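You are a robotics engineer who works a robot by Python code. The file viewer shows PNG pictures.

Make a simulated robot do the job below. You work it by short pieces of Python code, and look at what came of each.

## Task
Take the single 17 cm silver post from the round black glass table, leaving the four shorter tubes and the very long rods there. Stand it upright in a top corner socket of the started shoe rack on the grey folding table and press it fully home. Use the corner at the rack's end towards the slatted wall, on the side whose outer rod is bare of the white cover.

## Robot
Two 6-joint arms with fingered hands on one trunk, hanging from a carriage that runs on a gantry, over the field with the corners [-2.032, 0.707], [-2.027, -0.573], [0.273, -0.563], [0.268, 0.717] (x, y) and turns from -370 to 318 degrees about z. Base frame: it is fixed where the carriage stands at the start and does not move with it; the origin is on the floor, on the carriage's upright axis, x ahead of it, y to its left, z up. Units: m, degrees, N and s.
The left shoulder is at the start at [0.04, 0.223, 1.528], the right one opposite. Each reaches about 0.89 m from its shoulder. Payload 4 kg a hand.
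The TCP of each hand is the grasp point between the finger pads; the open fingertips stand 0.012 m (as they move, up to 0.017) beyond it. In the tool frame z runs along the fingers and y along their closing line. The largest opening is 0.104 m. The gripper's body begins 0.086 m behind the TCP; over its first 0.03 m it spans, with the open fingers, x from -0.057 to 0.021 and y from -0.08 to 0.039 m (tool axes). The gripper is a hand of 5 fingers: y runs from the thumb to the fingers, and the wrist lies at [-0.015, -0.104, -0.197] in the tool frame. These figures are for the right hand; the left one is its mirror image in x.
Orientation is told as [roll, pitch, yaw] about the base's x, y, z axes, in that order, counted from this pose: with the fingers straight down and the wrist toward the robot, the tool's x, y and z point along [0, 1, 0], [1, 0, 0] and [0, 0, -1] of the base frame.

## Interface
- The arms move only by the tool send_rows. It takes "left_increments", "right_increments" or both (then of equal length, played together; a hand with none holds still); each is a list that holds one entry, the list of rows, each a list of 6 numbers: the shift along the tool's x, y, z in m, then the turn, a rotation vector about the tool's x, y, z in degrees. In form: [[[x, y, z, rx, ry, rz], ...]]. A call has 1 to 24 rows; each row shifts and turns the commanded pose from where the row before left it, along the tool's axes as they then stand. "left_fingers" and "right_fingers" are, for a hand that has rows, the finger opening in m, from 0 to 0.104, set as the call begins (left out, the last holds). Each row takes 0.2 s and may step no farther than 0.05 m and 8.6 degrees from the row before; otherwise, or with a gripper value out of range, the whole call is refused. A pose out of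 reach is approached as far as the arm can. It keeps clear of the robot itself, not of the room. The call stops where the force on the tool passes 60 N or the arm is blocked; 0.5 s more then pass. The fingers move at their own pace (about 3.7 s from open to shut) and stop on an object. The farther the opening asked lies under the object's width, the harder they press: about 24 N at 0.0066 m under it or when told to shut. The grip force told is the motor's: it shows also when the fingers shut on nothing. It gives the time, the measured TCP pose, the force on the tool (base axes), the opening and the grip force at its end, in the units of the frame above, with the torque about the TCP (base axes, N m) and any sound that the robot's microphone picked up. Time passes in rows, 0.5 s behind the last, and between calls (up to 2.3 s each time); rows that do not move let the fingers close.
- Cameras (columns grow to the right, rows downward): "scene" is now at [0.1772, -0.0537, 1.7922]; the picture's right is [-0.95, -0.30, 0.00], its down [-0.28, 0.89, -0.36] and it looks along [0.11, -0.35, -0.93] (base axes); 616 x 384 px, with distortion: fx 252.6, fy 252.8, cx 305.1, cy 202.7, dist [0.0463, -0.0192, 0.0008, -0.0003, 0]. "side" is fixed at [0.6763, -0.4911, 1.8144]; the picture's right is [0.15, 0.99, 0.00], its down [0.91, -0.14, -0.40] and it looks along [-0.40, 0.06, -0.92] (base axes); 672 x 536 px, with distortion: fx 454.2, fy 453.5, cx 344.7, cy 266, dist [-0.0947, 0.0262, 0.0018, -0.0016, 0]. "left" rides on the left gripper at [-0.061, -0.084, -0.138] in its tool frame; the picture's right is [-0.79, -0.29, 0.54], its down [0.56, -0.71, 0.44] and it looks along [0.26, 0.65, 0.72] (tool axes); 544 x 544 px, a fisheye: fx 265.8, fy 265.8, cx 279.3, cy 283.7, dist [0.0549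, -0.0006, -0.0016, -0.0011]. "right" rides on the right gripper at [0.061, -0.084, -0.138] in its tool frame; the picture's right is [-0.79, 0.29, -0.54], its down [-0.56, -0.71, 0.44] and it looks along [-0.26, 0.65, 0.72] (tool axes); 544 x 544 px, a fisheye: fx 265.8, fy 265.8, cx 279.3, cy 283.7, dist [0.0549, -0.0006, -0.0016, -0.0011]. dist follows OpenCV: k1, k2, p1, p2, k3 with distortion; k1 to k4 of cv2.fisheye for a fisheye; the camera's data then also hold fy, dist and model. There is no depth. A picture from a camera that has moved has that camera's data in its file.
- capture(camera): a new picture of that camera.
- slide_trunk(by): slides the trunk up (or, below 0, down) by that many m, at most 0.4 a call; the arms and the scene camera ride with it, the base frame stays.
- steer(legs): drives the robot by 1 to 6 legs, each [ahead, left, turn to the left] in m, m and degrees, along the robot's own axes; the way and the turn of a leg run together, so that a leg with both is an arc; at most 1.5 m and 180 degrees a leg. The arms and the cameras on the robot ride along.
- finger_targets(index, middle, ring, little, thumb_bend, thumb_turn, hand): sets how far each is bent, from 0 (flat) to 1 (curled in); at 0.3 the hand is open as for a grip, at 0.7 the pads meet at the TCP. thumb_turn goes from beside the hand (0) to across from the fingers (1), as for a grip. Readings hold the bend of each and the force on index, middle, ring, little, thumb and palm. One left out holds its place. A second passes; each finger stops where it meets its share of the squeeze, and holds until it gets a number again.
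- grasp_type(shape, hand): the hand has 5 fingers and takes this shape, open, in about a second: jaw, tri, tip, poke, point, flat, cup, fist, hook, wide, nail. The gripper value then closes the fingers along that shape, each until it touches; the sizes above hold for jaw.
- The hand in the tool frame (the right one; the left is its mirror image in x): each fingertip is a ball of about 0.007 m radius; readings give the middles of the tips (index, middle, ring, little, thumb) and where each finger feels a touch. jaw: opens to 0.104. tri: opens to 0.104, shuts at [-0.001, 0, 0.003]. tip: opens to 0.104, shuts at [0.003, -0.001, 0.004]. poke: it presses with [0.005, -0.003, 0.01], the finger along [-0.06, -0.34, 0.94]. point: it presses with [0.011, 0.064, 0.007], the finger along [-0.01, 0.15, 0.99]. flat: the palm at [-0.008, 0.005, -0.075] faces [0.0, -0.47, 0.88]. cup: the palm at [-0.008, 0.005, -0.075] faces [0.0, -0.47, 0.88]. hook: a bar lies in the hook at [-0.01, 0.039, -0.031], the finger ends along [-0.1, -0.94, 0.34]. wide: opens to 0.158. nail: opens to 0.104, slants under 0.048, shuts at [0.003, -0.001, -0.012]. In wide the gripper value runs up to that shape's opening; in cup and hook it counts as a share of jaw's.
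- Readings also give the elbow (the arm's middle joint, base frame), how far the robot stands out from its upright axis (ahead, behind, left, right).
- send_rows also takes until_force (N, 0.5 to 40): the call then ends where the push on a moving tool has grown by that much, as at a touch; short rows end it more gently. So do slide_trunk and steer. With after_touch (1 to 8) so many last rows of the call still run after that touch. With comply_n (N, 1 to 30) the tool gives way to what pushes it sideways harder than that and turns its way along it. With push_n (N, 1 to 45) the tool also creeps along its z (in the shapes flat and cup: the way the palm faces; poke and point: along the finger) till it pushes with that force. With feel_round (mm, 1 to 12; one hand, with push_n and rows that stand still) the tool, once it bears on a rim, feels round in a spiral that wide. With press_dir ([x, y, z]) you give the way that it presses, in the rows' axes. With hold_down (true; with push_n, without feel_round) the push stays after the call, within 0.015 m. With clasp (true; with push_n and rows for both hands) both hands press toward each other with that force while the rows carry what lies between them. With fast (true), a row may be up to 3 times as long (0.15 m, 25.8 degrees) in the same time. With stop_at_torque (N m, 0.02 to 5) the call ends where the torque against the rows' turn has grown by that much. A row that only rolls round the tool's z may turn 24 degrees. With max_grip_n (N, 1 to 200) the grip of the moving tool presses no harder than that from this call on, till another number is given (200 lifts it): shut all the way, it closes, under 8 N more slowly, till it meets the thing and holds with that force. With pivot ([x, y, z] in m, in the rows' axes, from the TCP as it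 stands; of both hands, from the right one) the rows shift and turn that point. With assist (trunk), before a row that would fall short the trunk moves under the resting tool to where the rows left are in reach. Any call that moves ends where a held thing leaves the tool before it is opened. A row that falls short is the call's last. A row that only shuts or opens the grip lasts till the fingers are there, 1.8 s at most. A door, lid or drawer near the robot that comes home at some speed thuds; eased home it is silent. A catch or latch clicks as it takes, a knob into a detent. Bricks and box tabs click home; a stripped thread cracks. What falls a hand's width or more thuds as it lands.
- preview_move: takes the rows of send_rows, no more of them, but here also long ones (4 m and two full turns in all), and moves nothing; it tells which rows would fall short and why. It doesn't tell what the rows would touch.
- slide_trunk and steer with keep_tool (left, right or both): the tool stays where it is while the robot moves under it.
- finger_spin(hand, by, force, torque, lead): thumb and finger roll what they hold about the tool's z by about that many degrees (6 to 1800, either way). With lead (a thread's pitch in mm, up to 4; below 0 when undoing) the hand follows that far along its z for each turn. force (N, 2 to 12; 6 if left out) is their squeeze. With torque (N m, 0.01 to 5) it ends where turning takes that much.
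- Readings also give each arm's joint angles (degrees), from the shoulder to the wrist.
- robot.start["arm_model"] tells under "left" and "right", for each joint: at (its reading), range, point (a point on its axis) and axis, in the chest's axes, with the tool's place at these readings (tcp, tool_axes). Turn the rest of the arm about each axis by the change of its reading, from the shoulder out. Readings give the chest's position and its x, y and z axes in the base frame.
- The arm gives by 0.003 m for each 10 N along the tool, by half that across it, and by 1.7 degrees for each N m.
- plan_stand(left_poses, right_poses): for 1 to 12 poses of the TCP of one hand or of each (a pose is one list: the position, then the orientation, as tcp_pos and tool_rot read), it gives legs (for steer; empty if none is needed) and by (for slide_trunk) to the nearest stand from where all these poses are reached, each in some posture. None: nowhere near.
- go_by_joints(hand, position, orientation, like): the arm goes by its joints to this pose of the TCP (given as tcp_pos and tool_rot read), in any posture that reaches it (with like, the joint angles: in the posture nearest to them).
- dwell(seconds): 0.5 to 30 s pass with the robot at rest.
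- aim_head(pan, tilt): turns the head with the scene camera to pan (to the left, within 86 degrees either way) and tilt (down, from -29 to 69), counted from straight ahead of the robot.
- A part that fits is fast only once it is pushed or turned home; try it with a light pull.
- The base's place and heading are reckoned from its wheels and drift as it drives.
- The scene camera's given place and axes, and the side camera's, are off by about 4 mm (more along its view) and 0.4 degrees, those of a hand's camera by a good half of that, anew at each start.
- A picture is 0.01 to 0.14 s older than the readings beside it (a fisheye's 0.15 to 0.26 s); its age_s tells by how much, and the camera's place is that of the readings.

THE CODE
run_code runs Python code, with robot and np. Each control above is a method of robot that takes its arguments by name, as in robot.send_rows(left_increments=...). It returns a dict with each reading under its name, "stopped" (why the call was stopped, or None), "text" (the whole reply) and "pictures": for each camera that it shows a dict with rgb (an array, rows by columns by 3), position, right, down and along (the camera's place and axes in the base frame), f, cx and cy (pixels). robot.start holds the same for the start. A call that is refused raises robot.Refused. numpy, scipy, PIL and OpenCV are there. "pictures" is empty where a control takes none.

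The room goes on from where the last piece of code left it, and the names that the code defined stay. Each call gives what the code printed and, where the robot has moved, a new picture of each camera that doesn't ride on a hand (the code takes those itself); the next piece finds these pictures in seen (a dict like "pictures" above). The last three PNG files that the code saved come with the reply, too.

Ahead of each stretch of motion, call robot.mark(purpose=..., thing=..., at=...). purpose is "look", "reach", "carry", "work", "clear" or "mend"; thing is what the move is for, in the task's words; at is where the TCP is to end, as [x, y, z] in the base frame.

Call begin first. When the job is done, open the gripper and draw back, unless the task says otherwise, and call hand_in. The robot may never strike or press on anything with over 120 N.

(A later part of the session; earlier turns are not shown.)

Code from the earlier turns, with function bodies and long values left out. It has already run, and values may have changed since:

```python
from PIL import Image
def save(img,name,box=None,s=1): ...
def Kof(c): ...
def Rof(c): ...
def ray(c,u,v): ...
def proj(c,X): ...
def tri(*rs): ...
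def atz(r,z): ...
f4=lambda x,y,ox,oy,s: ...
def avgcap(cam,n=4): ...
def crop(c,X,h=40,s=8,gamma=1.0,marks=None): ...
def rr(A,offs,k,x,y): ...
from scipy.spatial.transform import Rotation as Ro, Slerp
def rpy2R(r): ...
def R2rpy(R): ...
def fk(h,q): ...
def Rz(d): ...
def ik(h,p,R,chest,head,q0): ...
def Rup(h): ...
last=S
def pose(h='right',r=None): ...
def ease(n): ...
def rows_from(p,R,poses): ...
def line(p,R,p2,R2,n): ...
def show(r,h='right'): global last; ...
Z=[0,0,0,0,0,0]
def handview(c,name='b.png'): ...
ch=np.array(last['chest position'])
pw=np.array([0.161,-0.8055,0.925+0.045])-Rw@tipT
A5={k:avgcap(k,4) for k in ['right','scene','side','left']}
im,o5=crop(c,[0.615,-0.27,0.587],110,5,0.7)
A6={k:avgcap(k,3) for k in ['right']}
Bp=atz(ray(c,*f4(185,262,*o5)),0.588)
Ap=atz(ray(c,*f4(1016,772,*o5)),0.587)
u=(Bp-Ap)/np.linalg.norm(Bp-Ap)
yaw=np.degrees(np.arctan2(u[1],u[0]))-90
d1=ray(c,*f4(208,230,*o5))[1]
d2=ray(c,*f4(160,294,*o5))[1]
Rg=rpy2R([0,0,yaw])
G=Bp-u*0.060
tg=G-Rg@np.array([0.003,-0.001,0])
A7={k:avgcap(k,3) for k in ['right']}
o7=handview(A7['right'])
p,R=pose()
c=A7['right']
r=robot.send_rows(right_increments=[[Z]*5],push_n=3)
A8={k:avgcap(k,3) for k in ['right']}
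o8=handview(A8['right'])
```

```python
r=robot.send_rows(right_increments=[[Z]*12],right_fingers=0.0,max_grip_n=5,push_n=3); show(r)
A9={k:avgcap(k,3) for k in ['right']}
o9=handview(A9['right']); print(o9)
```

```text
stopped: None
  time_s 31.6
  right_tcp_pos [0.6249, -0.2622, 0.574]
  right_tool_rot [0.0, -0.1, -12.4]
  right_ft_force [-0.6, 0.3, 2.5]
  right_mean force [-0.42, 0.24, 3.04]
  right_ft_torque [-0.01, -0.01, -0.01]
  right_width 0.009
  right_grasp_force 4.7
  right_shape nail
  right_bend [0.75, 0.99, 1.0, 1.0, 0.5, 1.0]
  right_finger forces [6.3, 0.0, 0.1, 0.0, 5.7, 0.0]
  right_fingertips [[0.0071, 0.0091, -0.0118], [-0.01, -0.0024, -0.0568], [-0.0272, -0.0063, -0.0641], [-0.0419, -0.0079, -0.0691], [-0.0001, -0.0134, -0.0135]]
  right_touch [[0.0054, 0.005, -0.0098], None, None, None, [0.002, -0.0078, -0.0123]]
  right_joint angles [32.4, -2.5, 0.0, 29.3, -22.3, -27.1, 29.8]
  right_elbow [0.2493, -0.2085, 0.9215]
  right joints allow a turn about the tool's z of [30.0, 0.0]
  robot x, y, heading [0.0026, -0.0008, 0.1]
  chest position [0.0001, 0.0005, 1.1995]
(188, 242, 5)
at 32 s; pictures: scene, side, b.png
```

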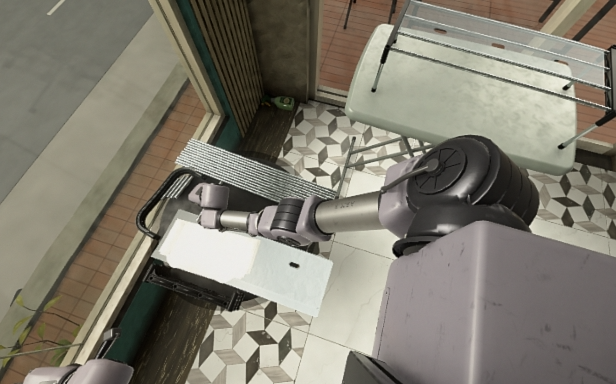

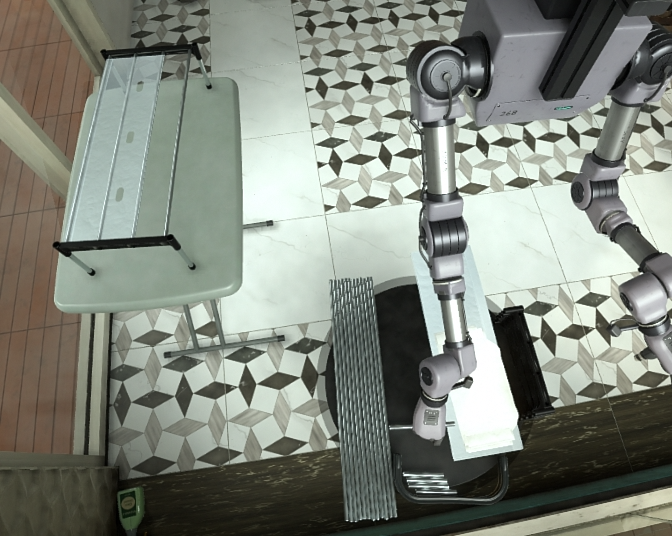

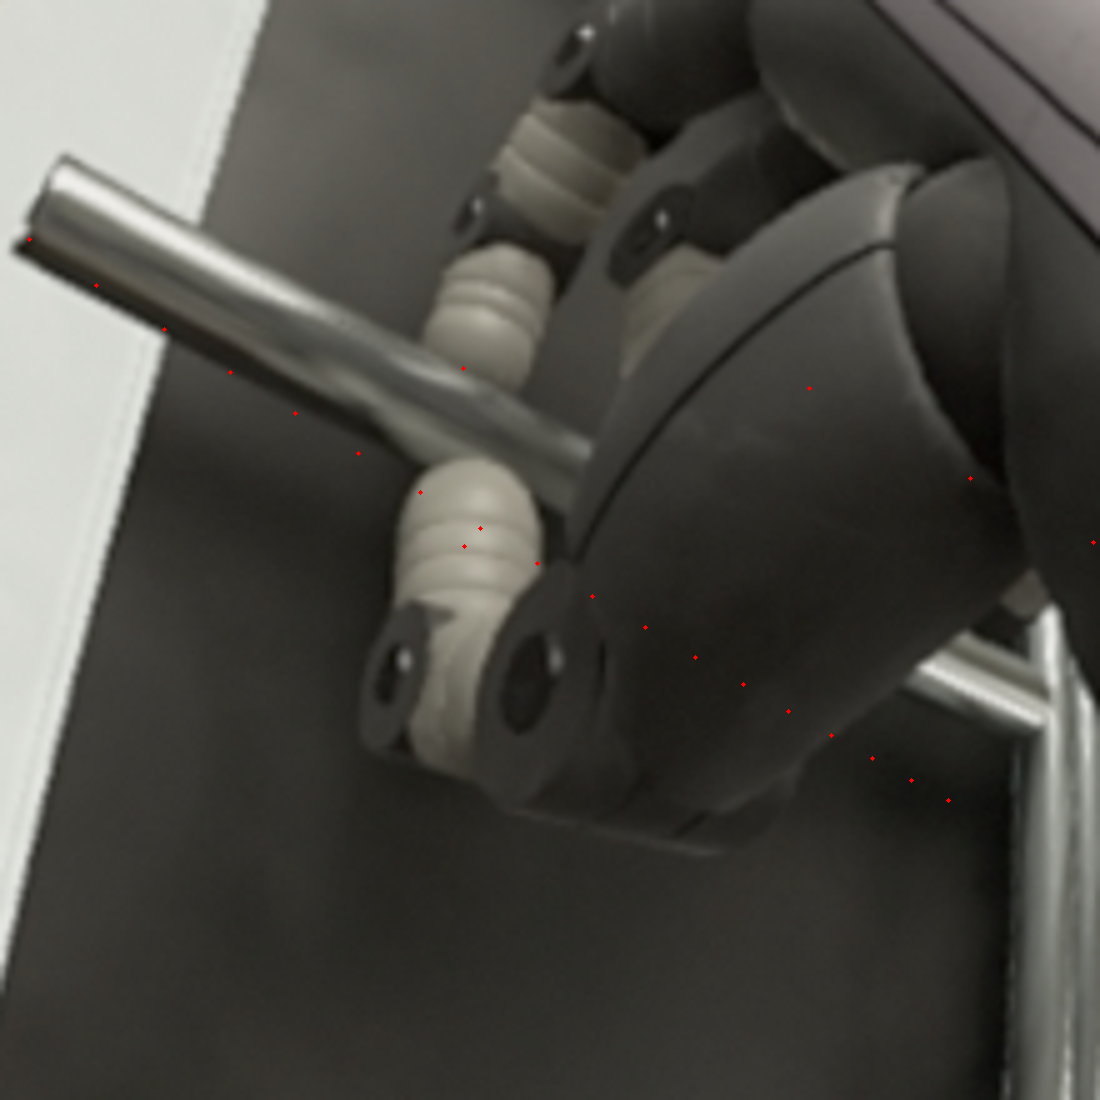

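```python
robot.mark(purpose='carry',thing='17 cm silver post',at=[float(x) for x in pw])
r=robot.send_rows(right_increments=[[[0.001,0,-0.004,0,0,0],[0.002,0,-0.008,0,0,0],[0.001,0,-0.008,0,0,0],[0,0,-0.008,0,0,0]]]); show(r)
A10={k:avgcap(k,3) for k in ['right','side']}; r10=r
o10=handview(A10['right']); print(o10)
save(A10['right']['rgb'],'a.png',None,2)
```

```text
stopped: None
  time_s 32.9
  right_tcp_pos [0.6254, -0.2583, 0.6006]
  right_tool_rot [-0.1, -0.1, -12.4]
  right_ft_force [0.8, 0.5, 0.1]
  right_ft_torque [-0.01, 0.0, -0.02]
  right_width 0.0084
  right_grasp_force 4.7
  right_shape nail
  right_bend [0.74, 0.99, 1.0, 1.0, 0.5, 1.0]
  right_finger forces [3.7, 0.1, 0.0, 0.1, 3.8, 0.0]
  right_fingertips [[0.0071, 0.0091, -0.0118], [-0.01, -0.0024, -0.0568], [-0.0272, -0.0063, -0.0641], [-0.0419, -0.0079, -0.0691], [-0.0001, -0.0134, -0.0135]]
  right_touch [[0.0067, 0.0043, -0.0121], None, None, None, [0.0014, -0.0083, -0.0137]]
  right_joint angles [28.5, -3.1, 0.0, 42.7, -18.2, -36.1, 24.4]
  right_elbow [0.2288, -0.2041, 0.9085]
  right joints allow a turn about the tool's z of [40.0, -50.0]
  robot x, y, heading [0.0026, -0.0008, 0.1]
  chest position [-0.0001, 0.0006, 1.1995]
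(186, 243, 5)
at 33 s; pictures: scene, side, b.png, a.png
```

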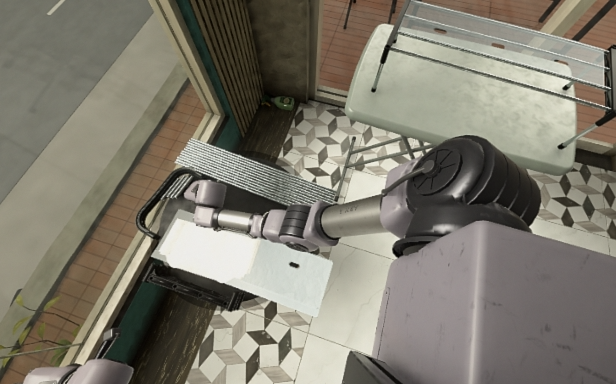

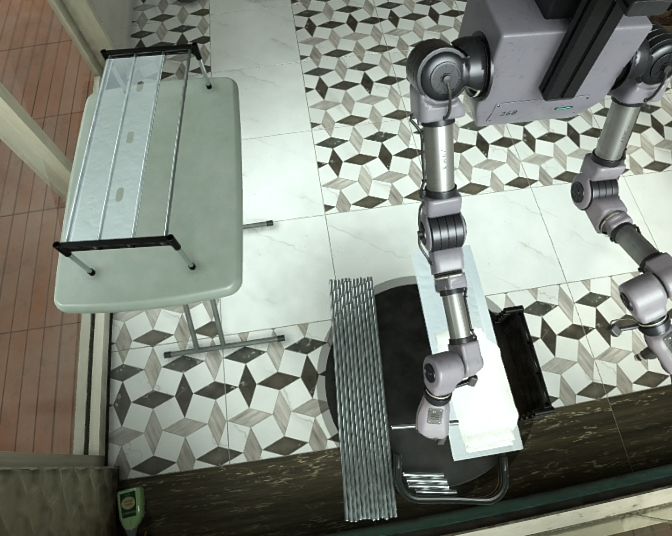

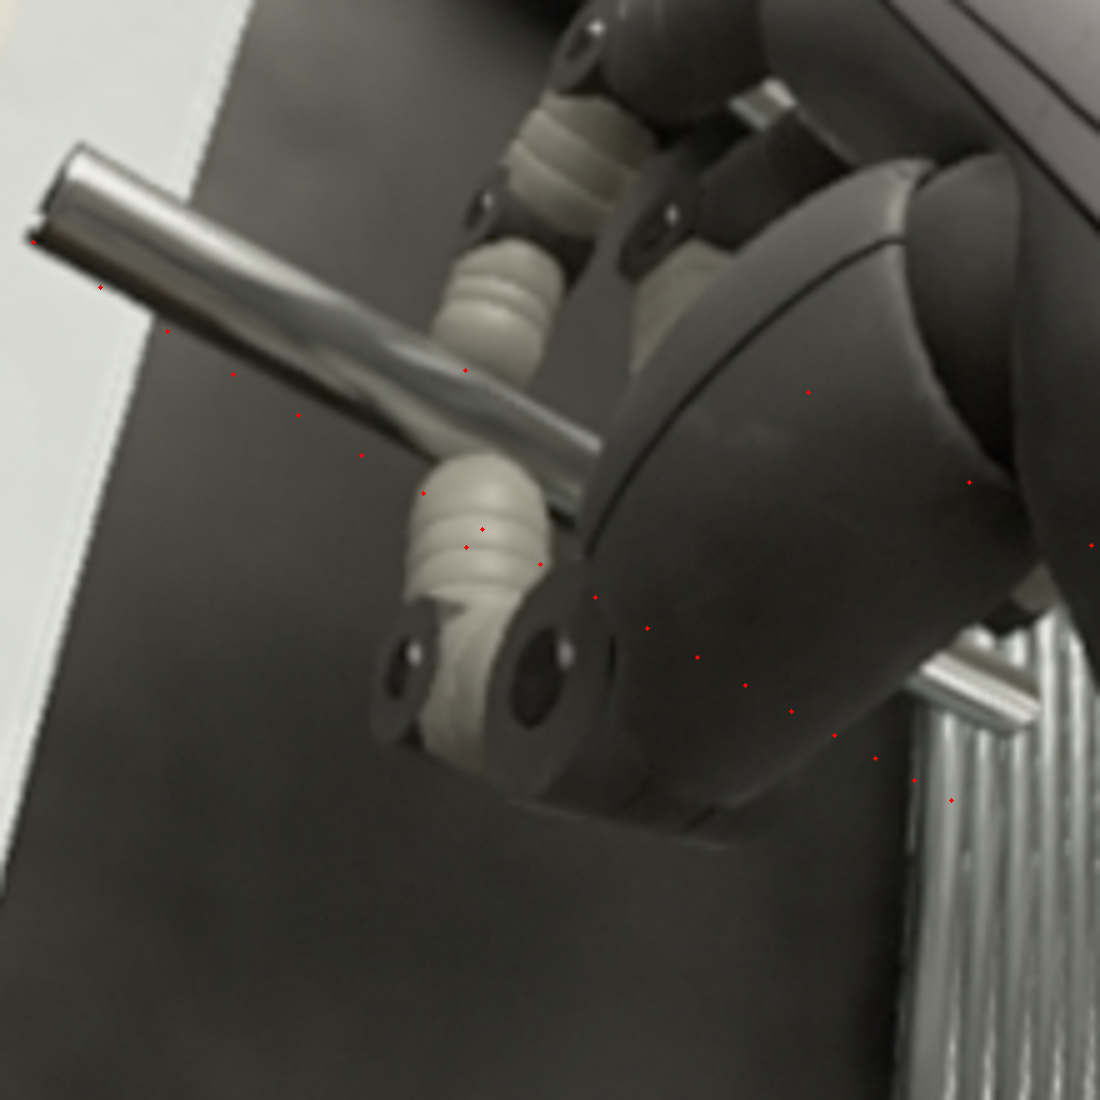

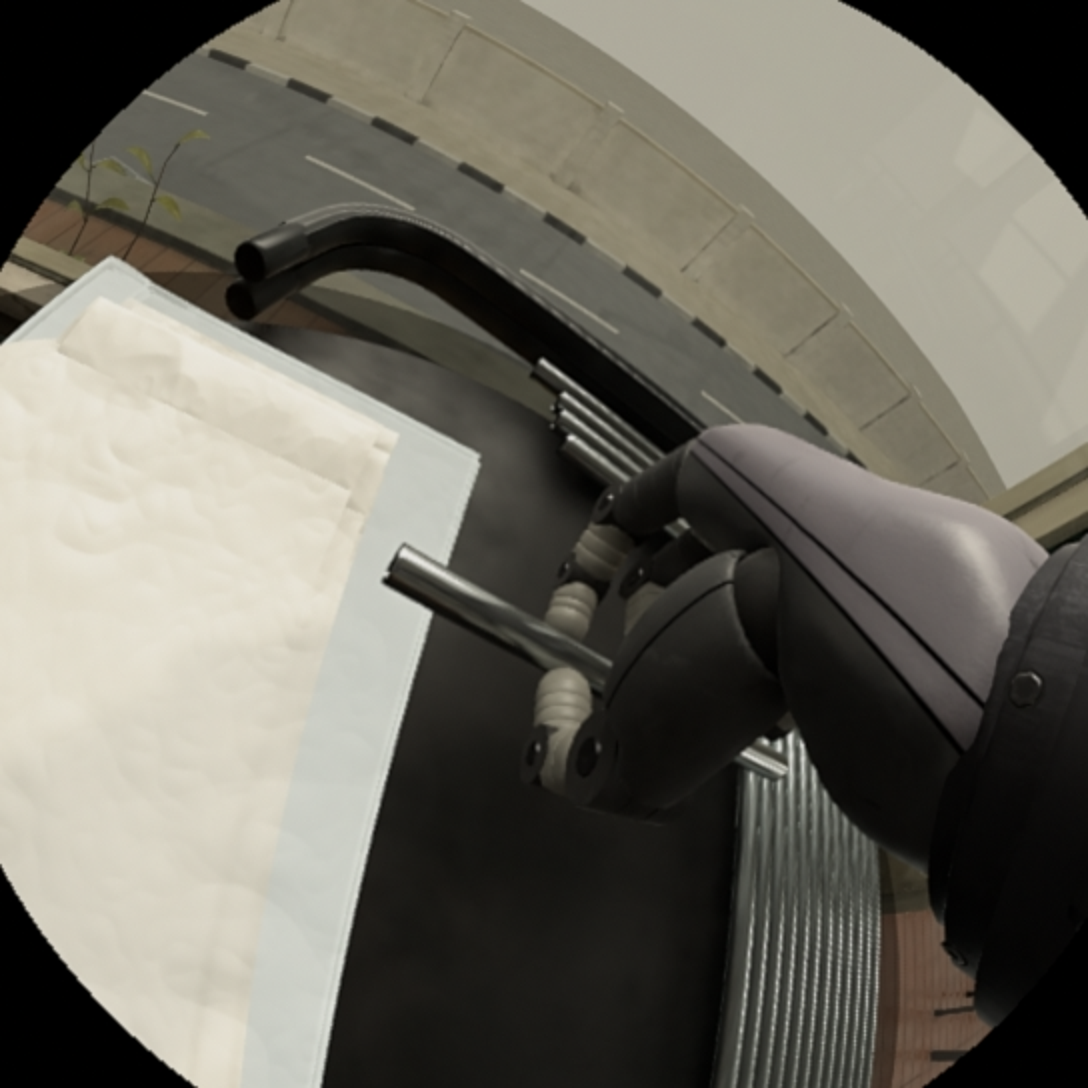

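```python
r=robot.send_rows(right_increments=[[Z]*5],right_fingers=0.0,max_grip_n=12); show(r)
A11={k:avgcap(k,3) for k in ['right','side']}; r11=r
o11=handview(A11['right']); print(o11)
im,os11=crop(A11['side'],[0.615,-0.285,0.61],50,10,0.7); Image.fromarray(im).save('a.png'); print(os11)
```

```text
stopped: None
  time_s 33.9
  right_tcp_pos [0.6258, -0.2582, 0.6008]
  right_tool_rot [0.0, -0.1, -12.4]
  right_ft_force [-0.4, -0.3, 0.2]
  right_mean force [0.17, 0.05, -0.49]
  right_ft_torque [-0.01, 0.03, -0.02]
  right_width 0.0062
  right_grasp_force 11.8
  right_shape nail
  right_bend [0.75, 1.0, 1.0, 1.0, 0.5, 1.0]
  right_finger forces [10.5, 0.0, 0.1, 0.0, 10.5, 0.0]
  right_fingertips [[0.0063, 0.0076, -0.0113], [-0.0101, -0.0023, -0.0588], [-0.027, -0.0035, -0.0664], [-0.0425, -0.0069, -0.0699], [-0.001, -0.0126, -0.0138]]
  right_touch [[0.0052, 0.0038, -0.0128], None, None, None, [0.0, -0.0085, -0.0128]]
  right_joint angles [28.5, -3.1, 0.0, 42.7, -18.2, -36.1, 24.4]
  right_elbow [0.2295, -0.2066, 0.9127]
  right joints allow a turn about the tool's z of [40.0, -50.0]
  robot x, y, heading [0.0026, -0.0008, 0.1]
  chest position [-0.0, 0.0006, 1.1995]
(186, 244, 5)
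(370, 372, 10)
at 34 s; pictures: scene, side, b.png, a.png
```

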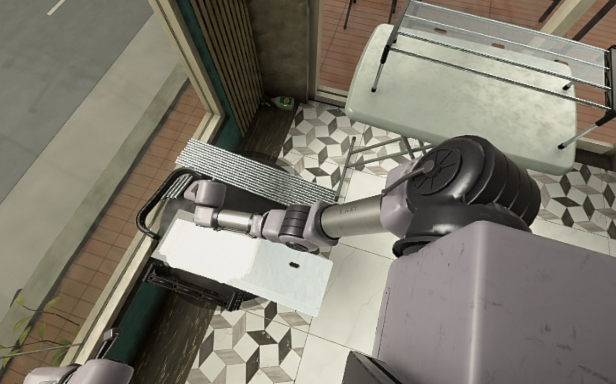

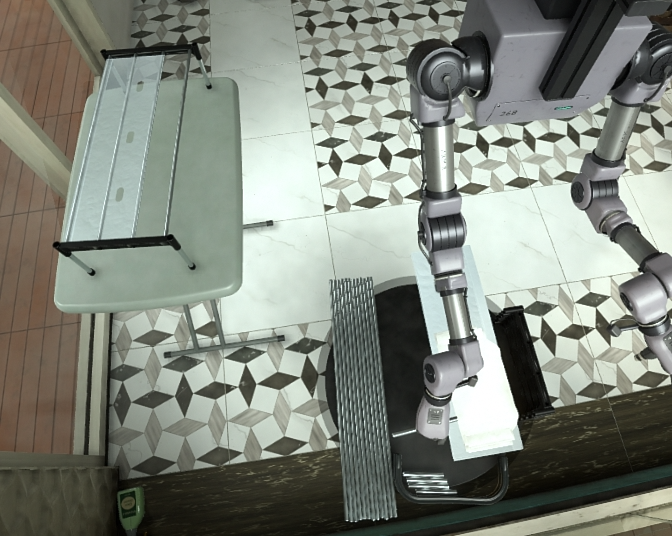

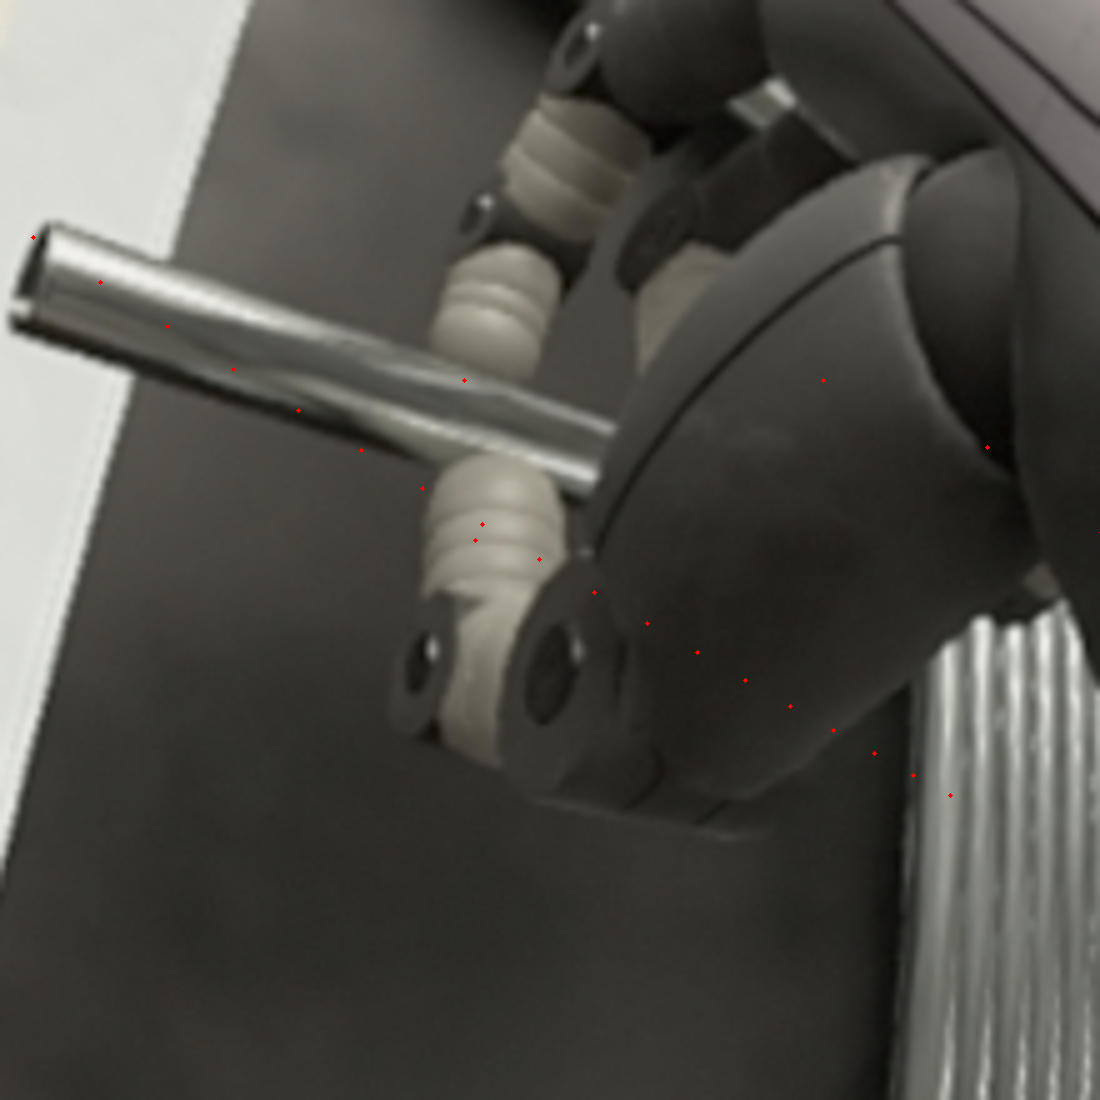

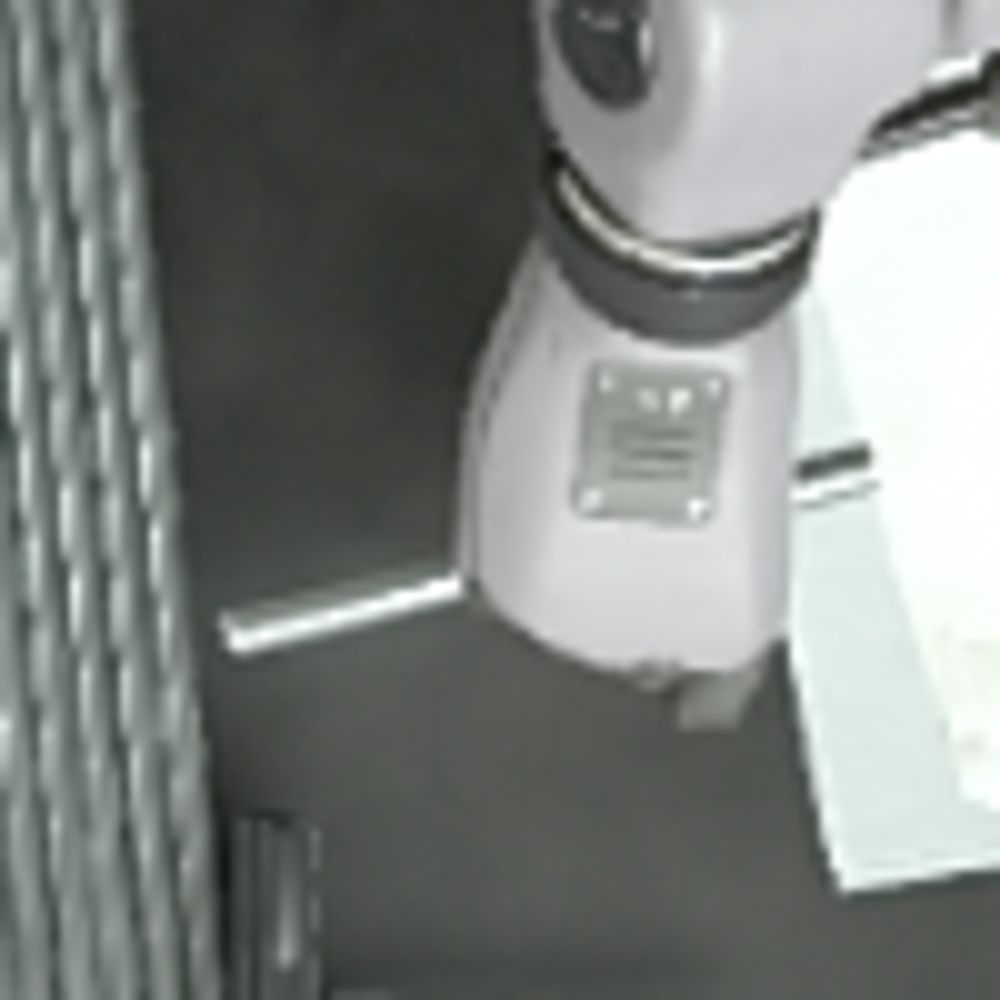

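```python
p,R=pose(); c=A11['right']; s_=A11['side']
def plane(r1,r2): n=np.cross(r1[1],r2[1]); return r1[0],n/np.linalg.norm(n)
rB=ray(c,*f4(28,274,*o11)); rM=ray(c,*f4(603,464,*o11))
sB=ray(s_,*f4(872,468,*os11)); sA=ray(s_,*f4(226,632,*os11))
n1=plane(rB,rM)[1]; n2=plane(sB,sA)[1]; u=np.cross(n1,n2); u/=np.linalg.norm(u); u*=np.sign(u@R[:,0])
print('dir tool',R.T@u)
pin=p+R@np.array([0.0026,-0.0024,-0.0128])
print('pinch off plane',(pin-rB[0])@n1,(pin-sB[0])@n2)
for rr_ in (rB,sB,sA):
    X,e=tri((pin,u),rr_); print((X-pin)@u,e)
```

```text
dir tool [ 0.9591 -0.2827 -0.0129]
pinch off plane 0.003884237972388687 0.0004694996164626091
0.057176470571149704 [0.0019421189861942737, 0.0019421189861944048]
0.06240590008643887 [0.0002347498082312549, 0.00023474980823138343]
-0.10841867764464898 [0.0002347498082313324, 0.00023474980823129162]
at 34 s; pictures: none, as the robot has not moved
```

```python
uT=R.T@u; pinT=np.array([0.002,-0.0015,-0.014]); tipT=pinT-0.110*uT
def Rfor(h,uT):
    ax=np.cross(uT,[1,0,0]); Q=Ro.from_rotvec(ax/np.linalg.norm(ax)*np.arccos(uT[0])).as_matrix()
    return Rup(h)@Q
sock=np.array([0.161,-0.8055,0.923])
for (cx,cy,hd) in [(0,0,-45),(0,0,-50),(-0.05,-0.1,-45),(-0.05,-0.1,-50),(0,-0.1,-50)]:
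  for h in [5,-5,-15]:
    Rw=Rfor(h,uT); out=[]
    for dz in (-0.025,0.045,0.13):
        q,e,pts=ik('right',sock+[0,0,dz]-Rw@tipT,Rw,np.array([cx,cy,1.2]),hd,[30,10,0,80,0,-40,80]); out.append((q.round(0).tolist(),round(e,3)))
    print(cx,cy,hd,h,out)
```

```text
0 0 -45 5 [([25.0, 38.0, 0.0, 84.0, 69.0, -36.0, 73.0], np.float64(0.0)), ([29.0, 41.0, 0.0, 89.0, 63.0, -41.0, 83.0], np.float64(0.0)), ([37.0, 42.0, 0.0, 92.0, 60.0, -50.0, 90.0], np.float64(0.0))]
0 0 -45 -5 [([22.0, 33.0, 0.0, 89.0, 42.0, -32.0, 94.0], np.float64(0.0)), ([27.0, 36.0, 0.0, 94.0, 40.0, -40.0, 100.0], np.float64(0.0)), ([35.0, 38.0, 0.0, 97.0, 40.0, -50.0, 104.0], np.float64(0.0))]
0 0 -45 -15 [([21.0, 27.0, 0.0, 90.0, 17.0, -32.0, 113.0], np.float64(0.0)), ([26.0, 30.0, 0.0, 95.0, 18.0, -42.0, 114.0], np.float64(0.0)), ([35.0, 32.0, 0.0, 99.0, 21.0, -54.0, 114.0], np.float64(0.0))]
0 0 -50 5 [([33.0, 29.0, 0.0, 79.0, 66.0, -41.0, 66.0], np.float64(0.0)), ([37.0, 31.0, 0.0, 84.0, 60.0, -47.0, 76.0], np.float64(0.0)), ([45.0, 31.0, 0.0, 87.0, 56.0, -56.0, 83.0], np.float64(0.0))]
0 0 -50 -5 [([29.0, 25.0, 0.0, 84.0, 43.0, -36.0, 84.0], np.float64(0.0)), ([34.0, 26.0, 0.0, 89.0, 40.0, -44.0, 91.0], np.float64(0.0)), ([42.0, 27.0, 0.0, 92.0, 38.0, -54.0, 96.0], np.float64(0.0))]
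0 0 -50 -15 [([28.0, 19.0, 0.0, 86.0, 20.0, -34.0, 102.0], np.float64(0.0)), ([33.0, 21.0, 0.0, 91.0, 19.0, -44.0, 104.0], np.float64(0.0)), ([41.0, 22.0, 0.0, 94.0, 19.0, -55.0, 105.0], np.float64(0.0))]
-0.05 -0.1 -45 5 [([16.0, 28.0, 0.0, 103.0, 42.0, -39.0, 92.0], np.float64(0.0)), ([21.0, 30.0, 0.0, 108.0, 40.0, -47.0, 100.0], np.float64(0.0)), ([30.0, 32.0, 0.0, 111.0, 40.0, -58.0, 105.0], np.float64(0.0))]
-0.05 -0.1 -45 -5 [([15.0, 20.0, 0.0, 105.0, 20.0, -39.0, 105.0], np.float64(0.0)), ([21.0, 23.0, 0.0, 110.0, 20.0, -50.0, 109.0], np.float64(0.0)), ([30.0, 25.0, 0.0, 113.0, 22.0, -62.0, 111.0], np.float64(0.0))]
-0.05 -0.1 -45 -15 [([15.0, 13.0, 0.0, 104.0, 0.0, -41.0, 116.0], np.float64(0.0)), ([21.0, 15.0, 0.0, 110.0, 3.0, -52.0, 115.0], np.float64(0.0)), ([32.0, 16.0, 0.0, 114.0, 5.0, -66.0, 113.0], np.float64(0.0))]
-0.05 -0.1 -50 5 [([22.0, 19.0, 0.0, 99.0, 43.0, -44.0, 83.0], np.float64(0.0)), ([27.0, 20.0, 0.0, 104.0, 39.0, -52.0, 90.0], np.float64(0.0)), ([37.0, 21.0, 0.0, 107.0, 38.0, -63.0, 96.0], np.float64(0.0))]
-0.05 -0.1 -50 -5 [([21.0, 12.0, 0.0, 101.0, 22.0, -42.0, 95.0], np.float64(0.0)), ([26.0, 13.0, 0.0, 106.0, 21.0, -53.0, 99.0], np.float64(0.0)), ([36.0, 14.0, 0.0, 109.0, 21.0, -64.0, 102.0], np.float64(0.0))]
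-0.05 -0.1 -50 -15 [([20.0, 5.0, 0.0, 101.0, 3.0, -41.0, 105.0], np.float64(0.0)), ([26.0, 5.0, 0.0, 106.0, 3.0, -53.0, 105.0], np.float64(0.0)), ([36.0, 6.0, 0.0, 109.0, 4.0, -65.0, 105.0], np.float64(0.0))]
0 -0.1 -50 5 [([16.0, 28.0, 0.0, 104.0, 49.0, -40.0, 87.0], np.float64(0.0)), ([21.0, 31.0, 0.0, 109.0, 46.0, -48.0, 95.0], np.float64(0.0)), ([31.0, 32.0, 0.0, 112.0, 46.0, -58.0, 101.0], np.float64(0.0))]
0 -0.1 -50 -5 [([15.0, 21.0, 0.0, 106.0, 27.0, -40.0, 99.0], np.float64(0.0)), ([20.0, 23.0, 0.0, 112.0, 27.0, -50.0, 104.0], np.float64(0.0)), ([30.0, 25.0, 0.0, 115.0, 28.0, -62.0, 108.0], np.float64(0.0))]
0 -0.1 -50 -15 [([15.0, 13.0, 0.0, 107.0, 7.0, -41.0, 110.0], np.float64(0.0)), ([21.0, 15.0, 0.0, 112.0, 9.0, -53.0, 111.0], np.float64(0.0)), ([31.0, 16.0, 0.0, 116.0, 11.0, -66.0, 111.0], np.float64(0.0))]
at 34 s; pictures: none, as the robot has not moved
```

```python
hd=-50; hh=-5
Rw=Rfor(hh,uT); pw=sock+[0,0,0.05]-Rw@tipT
pl=Rz(-hd)@pw; Rl=Rz(-hd)@Rw
p,R=pose(); rv=Ro.from_matrix(R.T@Rl).as_rotvec(); print(pw,pl,np.degrees(np.linalg.norm(rv)))
w=np.r_[np.zeros(3),0.2,0.5,0.8,np.ones(14),0.85,0.65,0.4,0.15]; sr=np.cumsum(w)/w.sum()
ps=[(p+(pl-p)*np.array([b,b,a]),R@Ro.from_rotvec(rv*b).as_matrix()) for a,b in zip(ease(24),sr)]
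q=np.array(last['right_joint angles']); ok=True
for i,(pp,RR) in enumerate(ps):
    q,e,pts=ik('right',pp,RR,ch,0,q); ok&=e<1e-3
    if i%3==2: print(q.round(0),round(e,4),(pp+RR@tipT).round(3))
lift=rows_from(p,R,ps)
if ok:
    robot.mark(purpose='carry',thing='17 cm silver post',at=[float(x) for x in pw])
    r=robot.send_rows(right_increments=[lift]); show(r)
    A12={k:avgcap(k,4) for k in ['right','scene','side']}; r12=r
    o12=handview(A12['right']); print(o12)
    p,R=pose(); ims=[];offs12={}
    for k in ['side','scene']:
        im,o=crop(A12[k],p+R@(pinT-0.025*uT),50,6,0.8); ims.append(im); offs12[k]=o
    Image.fromarray(np.hstack(ims)).save('a.png'); print(offs12)
```

```text
[ 0.1748 -0.8076  1.0805] [ 0.731  -0.3852  1.0805] 99.23478325080879
[ 27.  -3.   0.  49. -17. -40.  22.] 0.0 [ 0.632 -0.366  0.632]
[ 25.  -1.   0.  63.  -5. -49.  20.] 0.0 [ 0.635 -0.377  0.67 ]
[ 24.   6.   0.  76.  11. -57.  28.] 0.0 [ 0.642 -0.395  0.72 ]
[ 26.  14.   0.  85.  24. -61.  41.] 0.0 [ 0.653 -0.404  0.785]
[ 28.  21.   0.  90.  34. -60.  56.] 0.0 [ 0.668 -0.406  0.854]
[ 31.  25.   0.  92.  39. -55.  72.] 0.0 [ 0.687 -0.403  0.915]
[ 33.  27.   0.  90.  40. -48.  86.] 0.0 [ 0.71  -0.397  0.957]
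[ 34.  26.   0.  89.  39. -45.  92.] 0.0 [ 0.721 -0.394  0.973]
stopped: None
  time_s 39.2
  right_tcp_pos [0.7319, -0.3865, 1.0798]
  right_tool_rot [89.0, 16.7, -45.1]
  right_ft_force [-0.4, -0.9, -0.3]
  right_ft_torque [-0.03, -0.01, -0.02]
  right_width 0.0066
  right_grasp_force 12.5
  right_shape nail
  right_bend [0.75, 1.0, 1.0, 1.0, 0.5, 1.0]
  right_finger forces [11.7, 0.1, 0.0, 0.0, 11.7, 0.1]
  right_fingertips [[0.0063, 0.0076, -0.0113], [-0.0101, -0.0023, -0.0588], [-0.027, -0.0035, -0.0664], [-0.0425, -0.0069, -0.0699], [0.0002, -0.0127, -0.0132]]
  right_touch [[0.006, 0.0031, -0.0114], None, None, None, [0.0012, -0.0078, -0.0125]]
  right_joint angles [34.7, 26.4, 0.0, 88.8, 39.8, -45.4, 91.4]
  right_elbow [0.2391, -0.376, 0.9627]
  right joints allow a turn about the tool's z of [100.0, -30.0]
  robot x, y, heading [0.0026, -0.0008, 0.1]
  chest position [0.0001, 0.0005, 1.1995]
(190, 244, 5)
{'side': (360, 431, 6), 'scene': (62, 7, 6)}
at 39 s; pictures: scene, side, b.png, a.png
```

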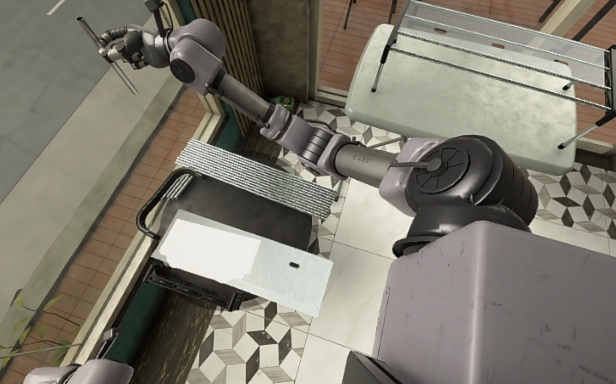

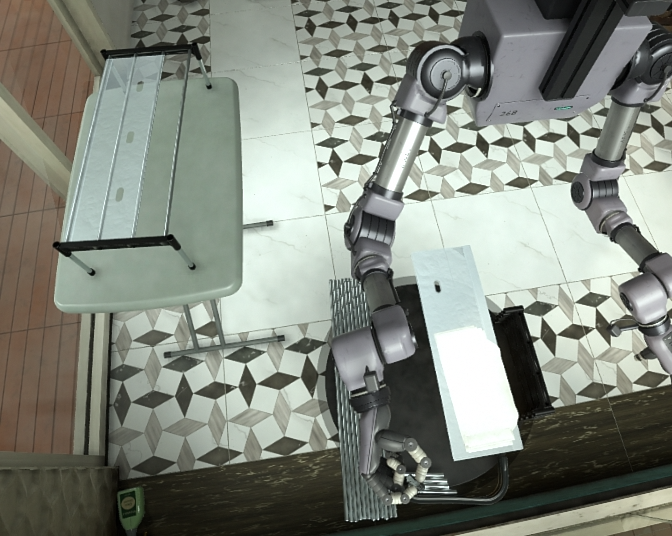

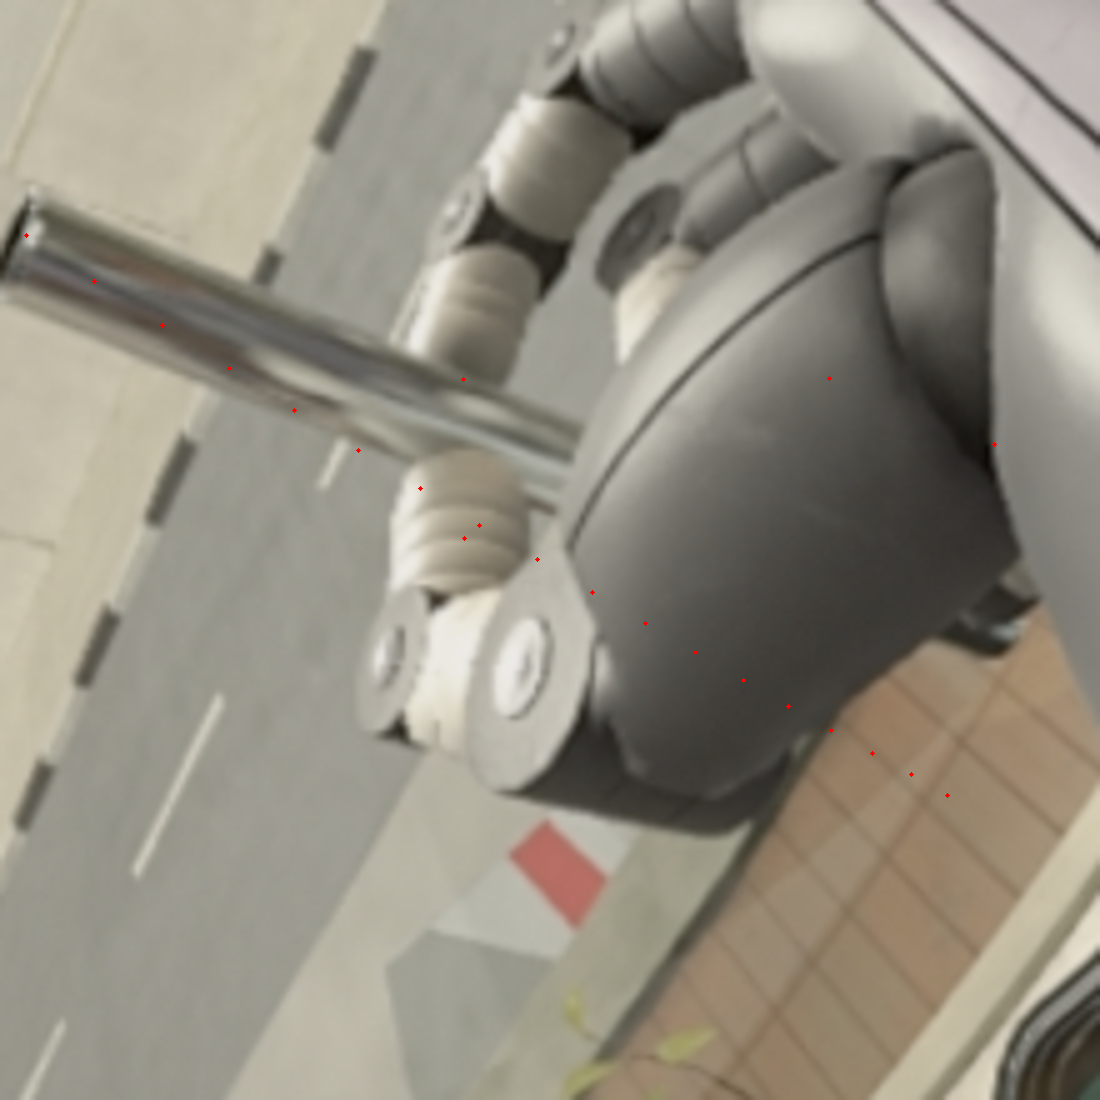

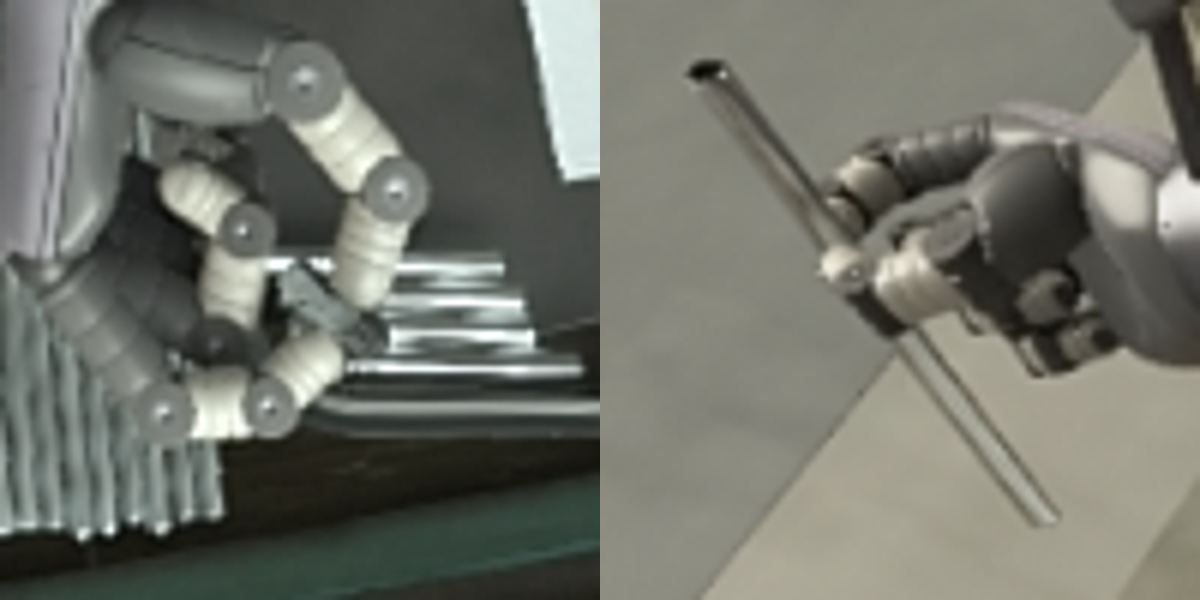

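```python
BG=avgcap('side',12)
r=robot.steer(legs=[[0,0,-50]]); show(r)
A13={k:avgcap(k,10) for k in ['right','scene','side']}; r13=r
def views(A,name='a.png',X=None,h=50,s=7,g=0.8):
    ims=[];of={}
    for k in ['side','scene']:
        im,o=crop(A[k],sock+[0,0,0.05] if X is None else X,h,s,g); ims.append(im); of[k]=o
    Image.fromarray(np.hstack(ims)).save(name); print(of); return of
offs13=views(A13,h=60,s=6)
save(A13['right']['rgb'],'b.png',None,2)
```

```text
stopped: None
  time_s 41.9
  right_tcp_pos [0.177, -0.8094, 1.0809]
  right_tool_rot [89.0, 16.7, -94.9]
  right_ft_force [0.4, -0.1, 0.1]
  right_ft_torque [0.0, 0.02, 0.01]
  right_width 0.0066
  right_grasp_force 11.9
  right_shape nail
  right_bend [0.75, 1.0, 1.0, 1.0, 0.5, 1.0]
  right_finger forces [11.7, 0.0, 0.0, 0.0, 11.7, 0.0]
  right_fingertips [[0.0063, 0.0076, -0.0113], [-0.0101, -0.0023, -0.0588], [-0.027, -0.0035, -0.0664], [-0.0425, -0.0069, -0.0699], [0.0002, -0.0127, -0.0132]]
  right_touch [[0.006, 0.0038, -0.0121], None, None, None, [0.0009, -0.0082, -0.0134]]
  right_joint angles [34.6, 26.5, 0.0, 89.0, 39.7, -45.4, 91.4]
  right_elbow [-0.1332, -0.4259, 0.9634]
  robot x, y, heading [-0.0003, 0.0034, -49.8]
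  chest position [0.0003, 0.0007, 1.1995]
{'side': (101, 166, 6), 'scene': (78, 28, 6)}
at 42 s; pictures: scene, side, a.png, b.png
```

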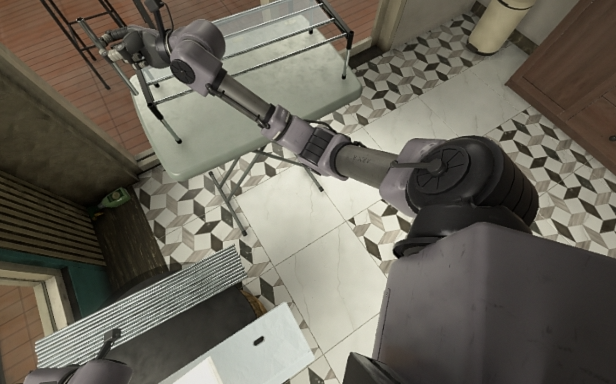

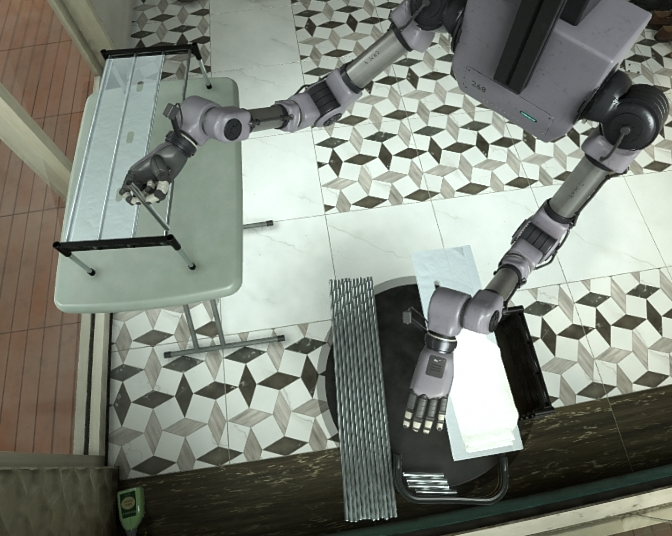

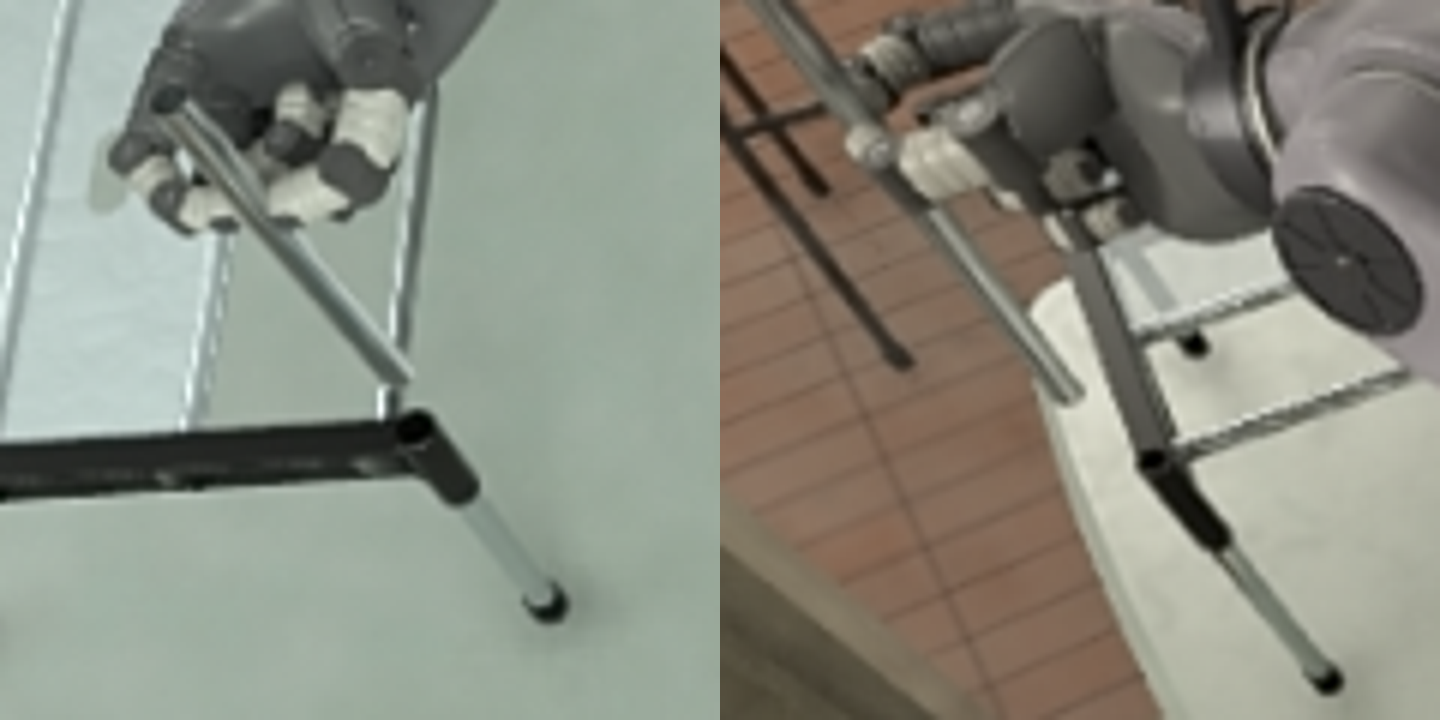

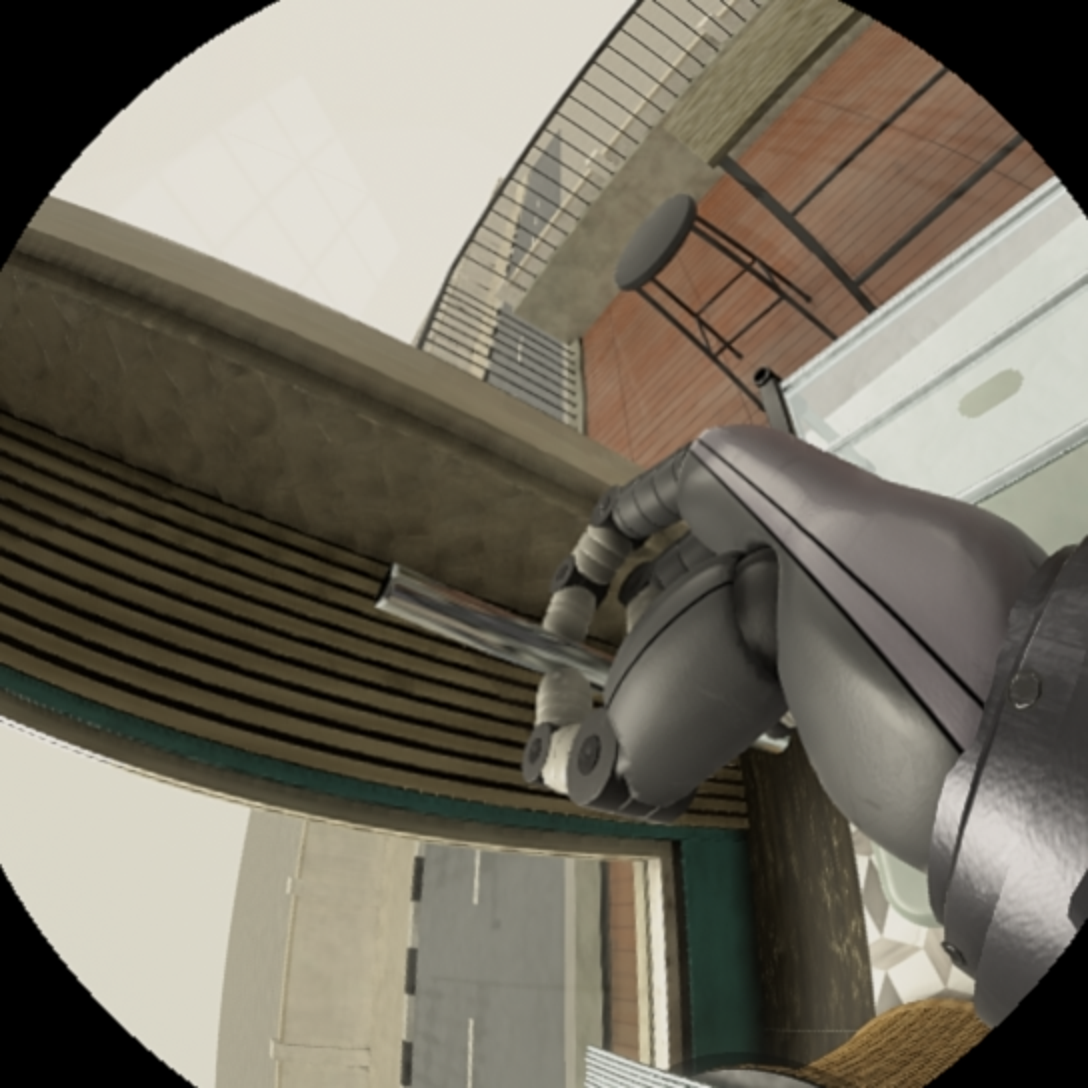

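```python
ims={}
for k,n in (('side','a.png'),('scene','b.png')):
    im,o=crop(A13[k],sock+[0,0,0.055],72,8,0.8); Image.fromarray(im).save(n); ims[k]=o
print(ims); of13=ims
o13=handview(A13['right'],'c.png'); print(o13)
```

```text
{'side': (89, 153, 8), 'scene': (64, 14, 8)}
(187, 242, 5)
at 42 s; pictures: a.png, b.png, c.png
```

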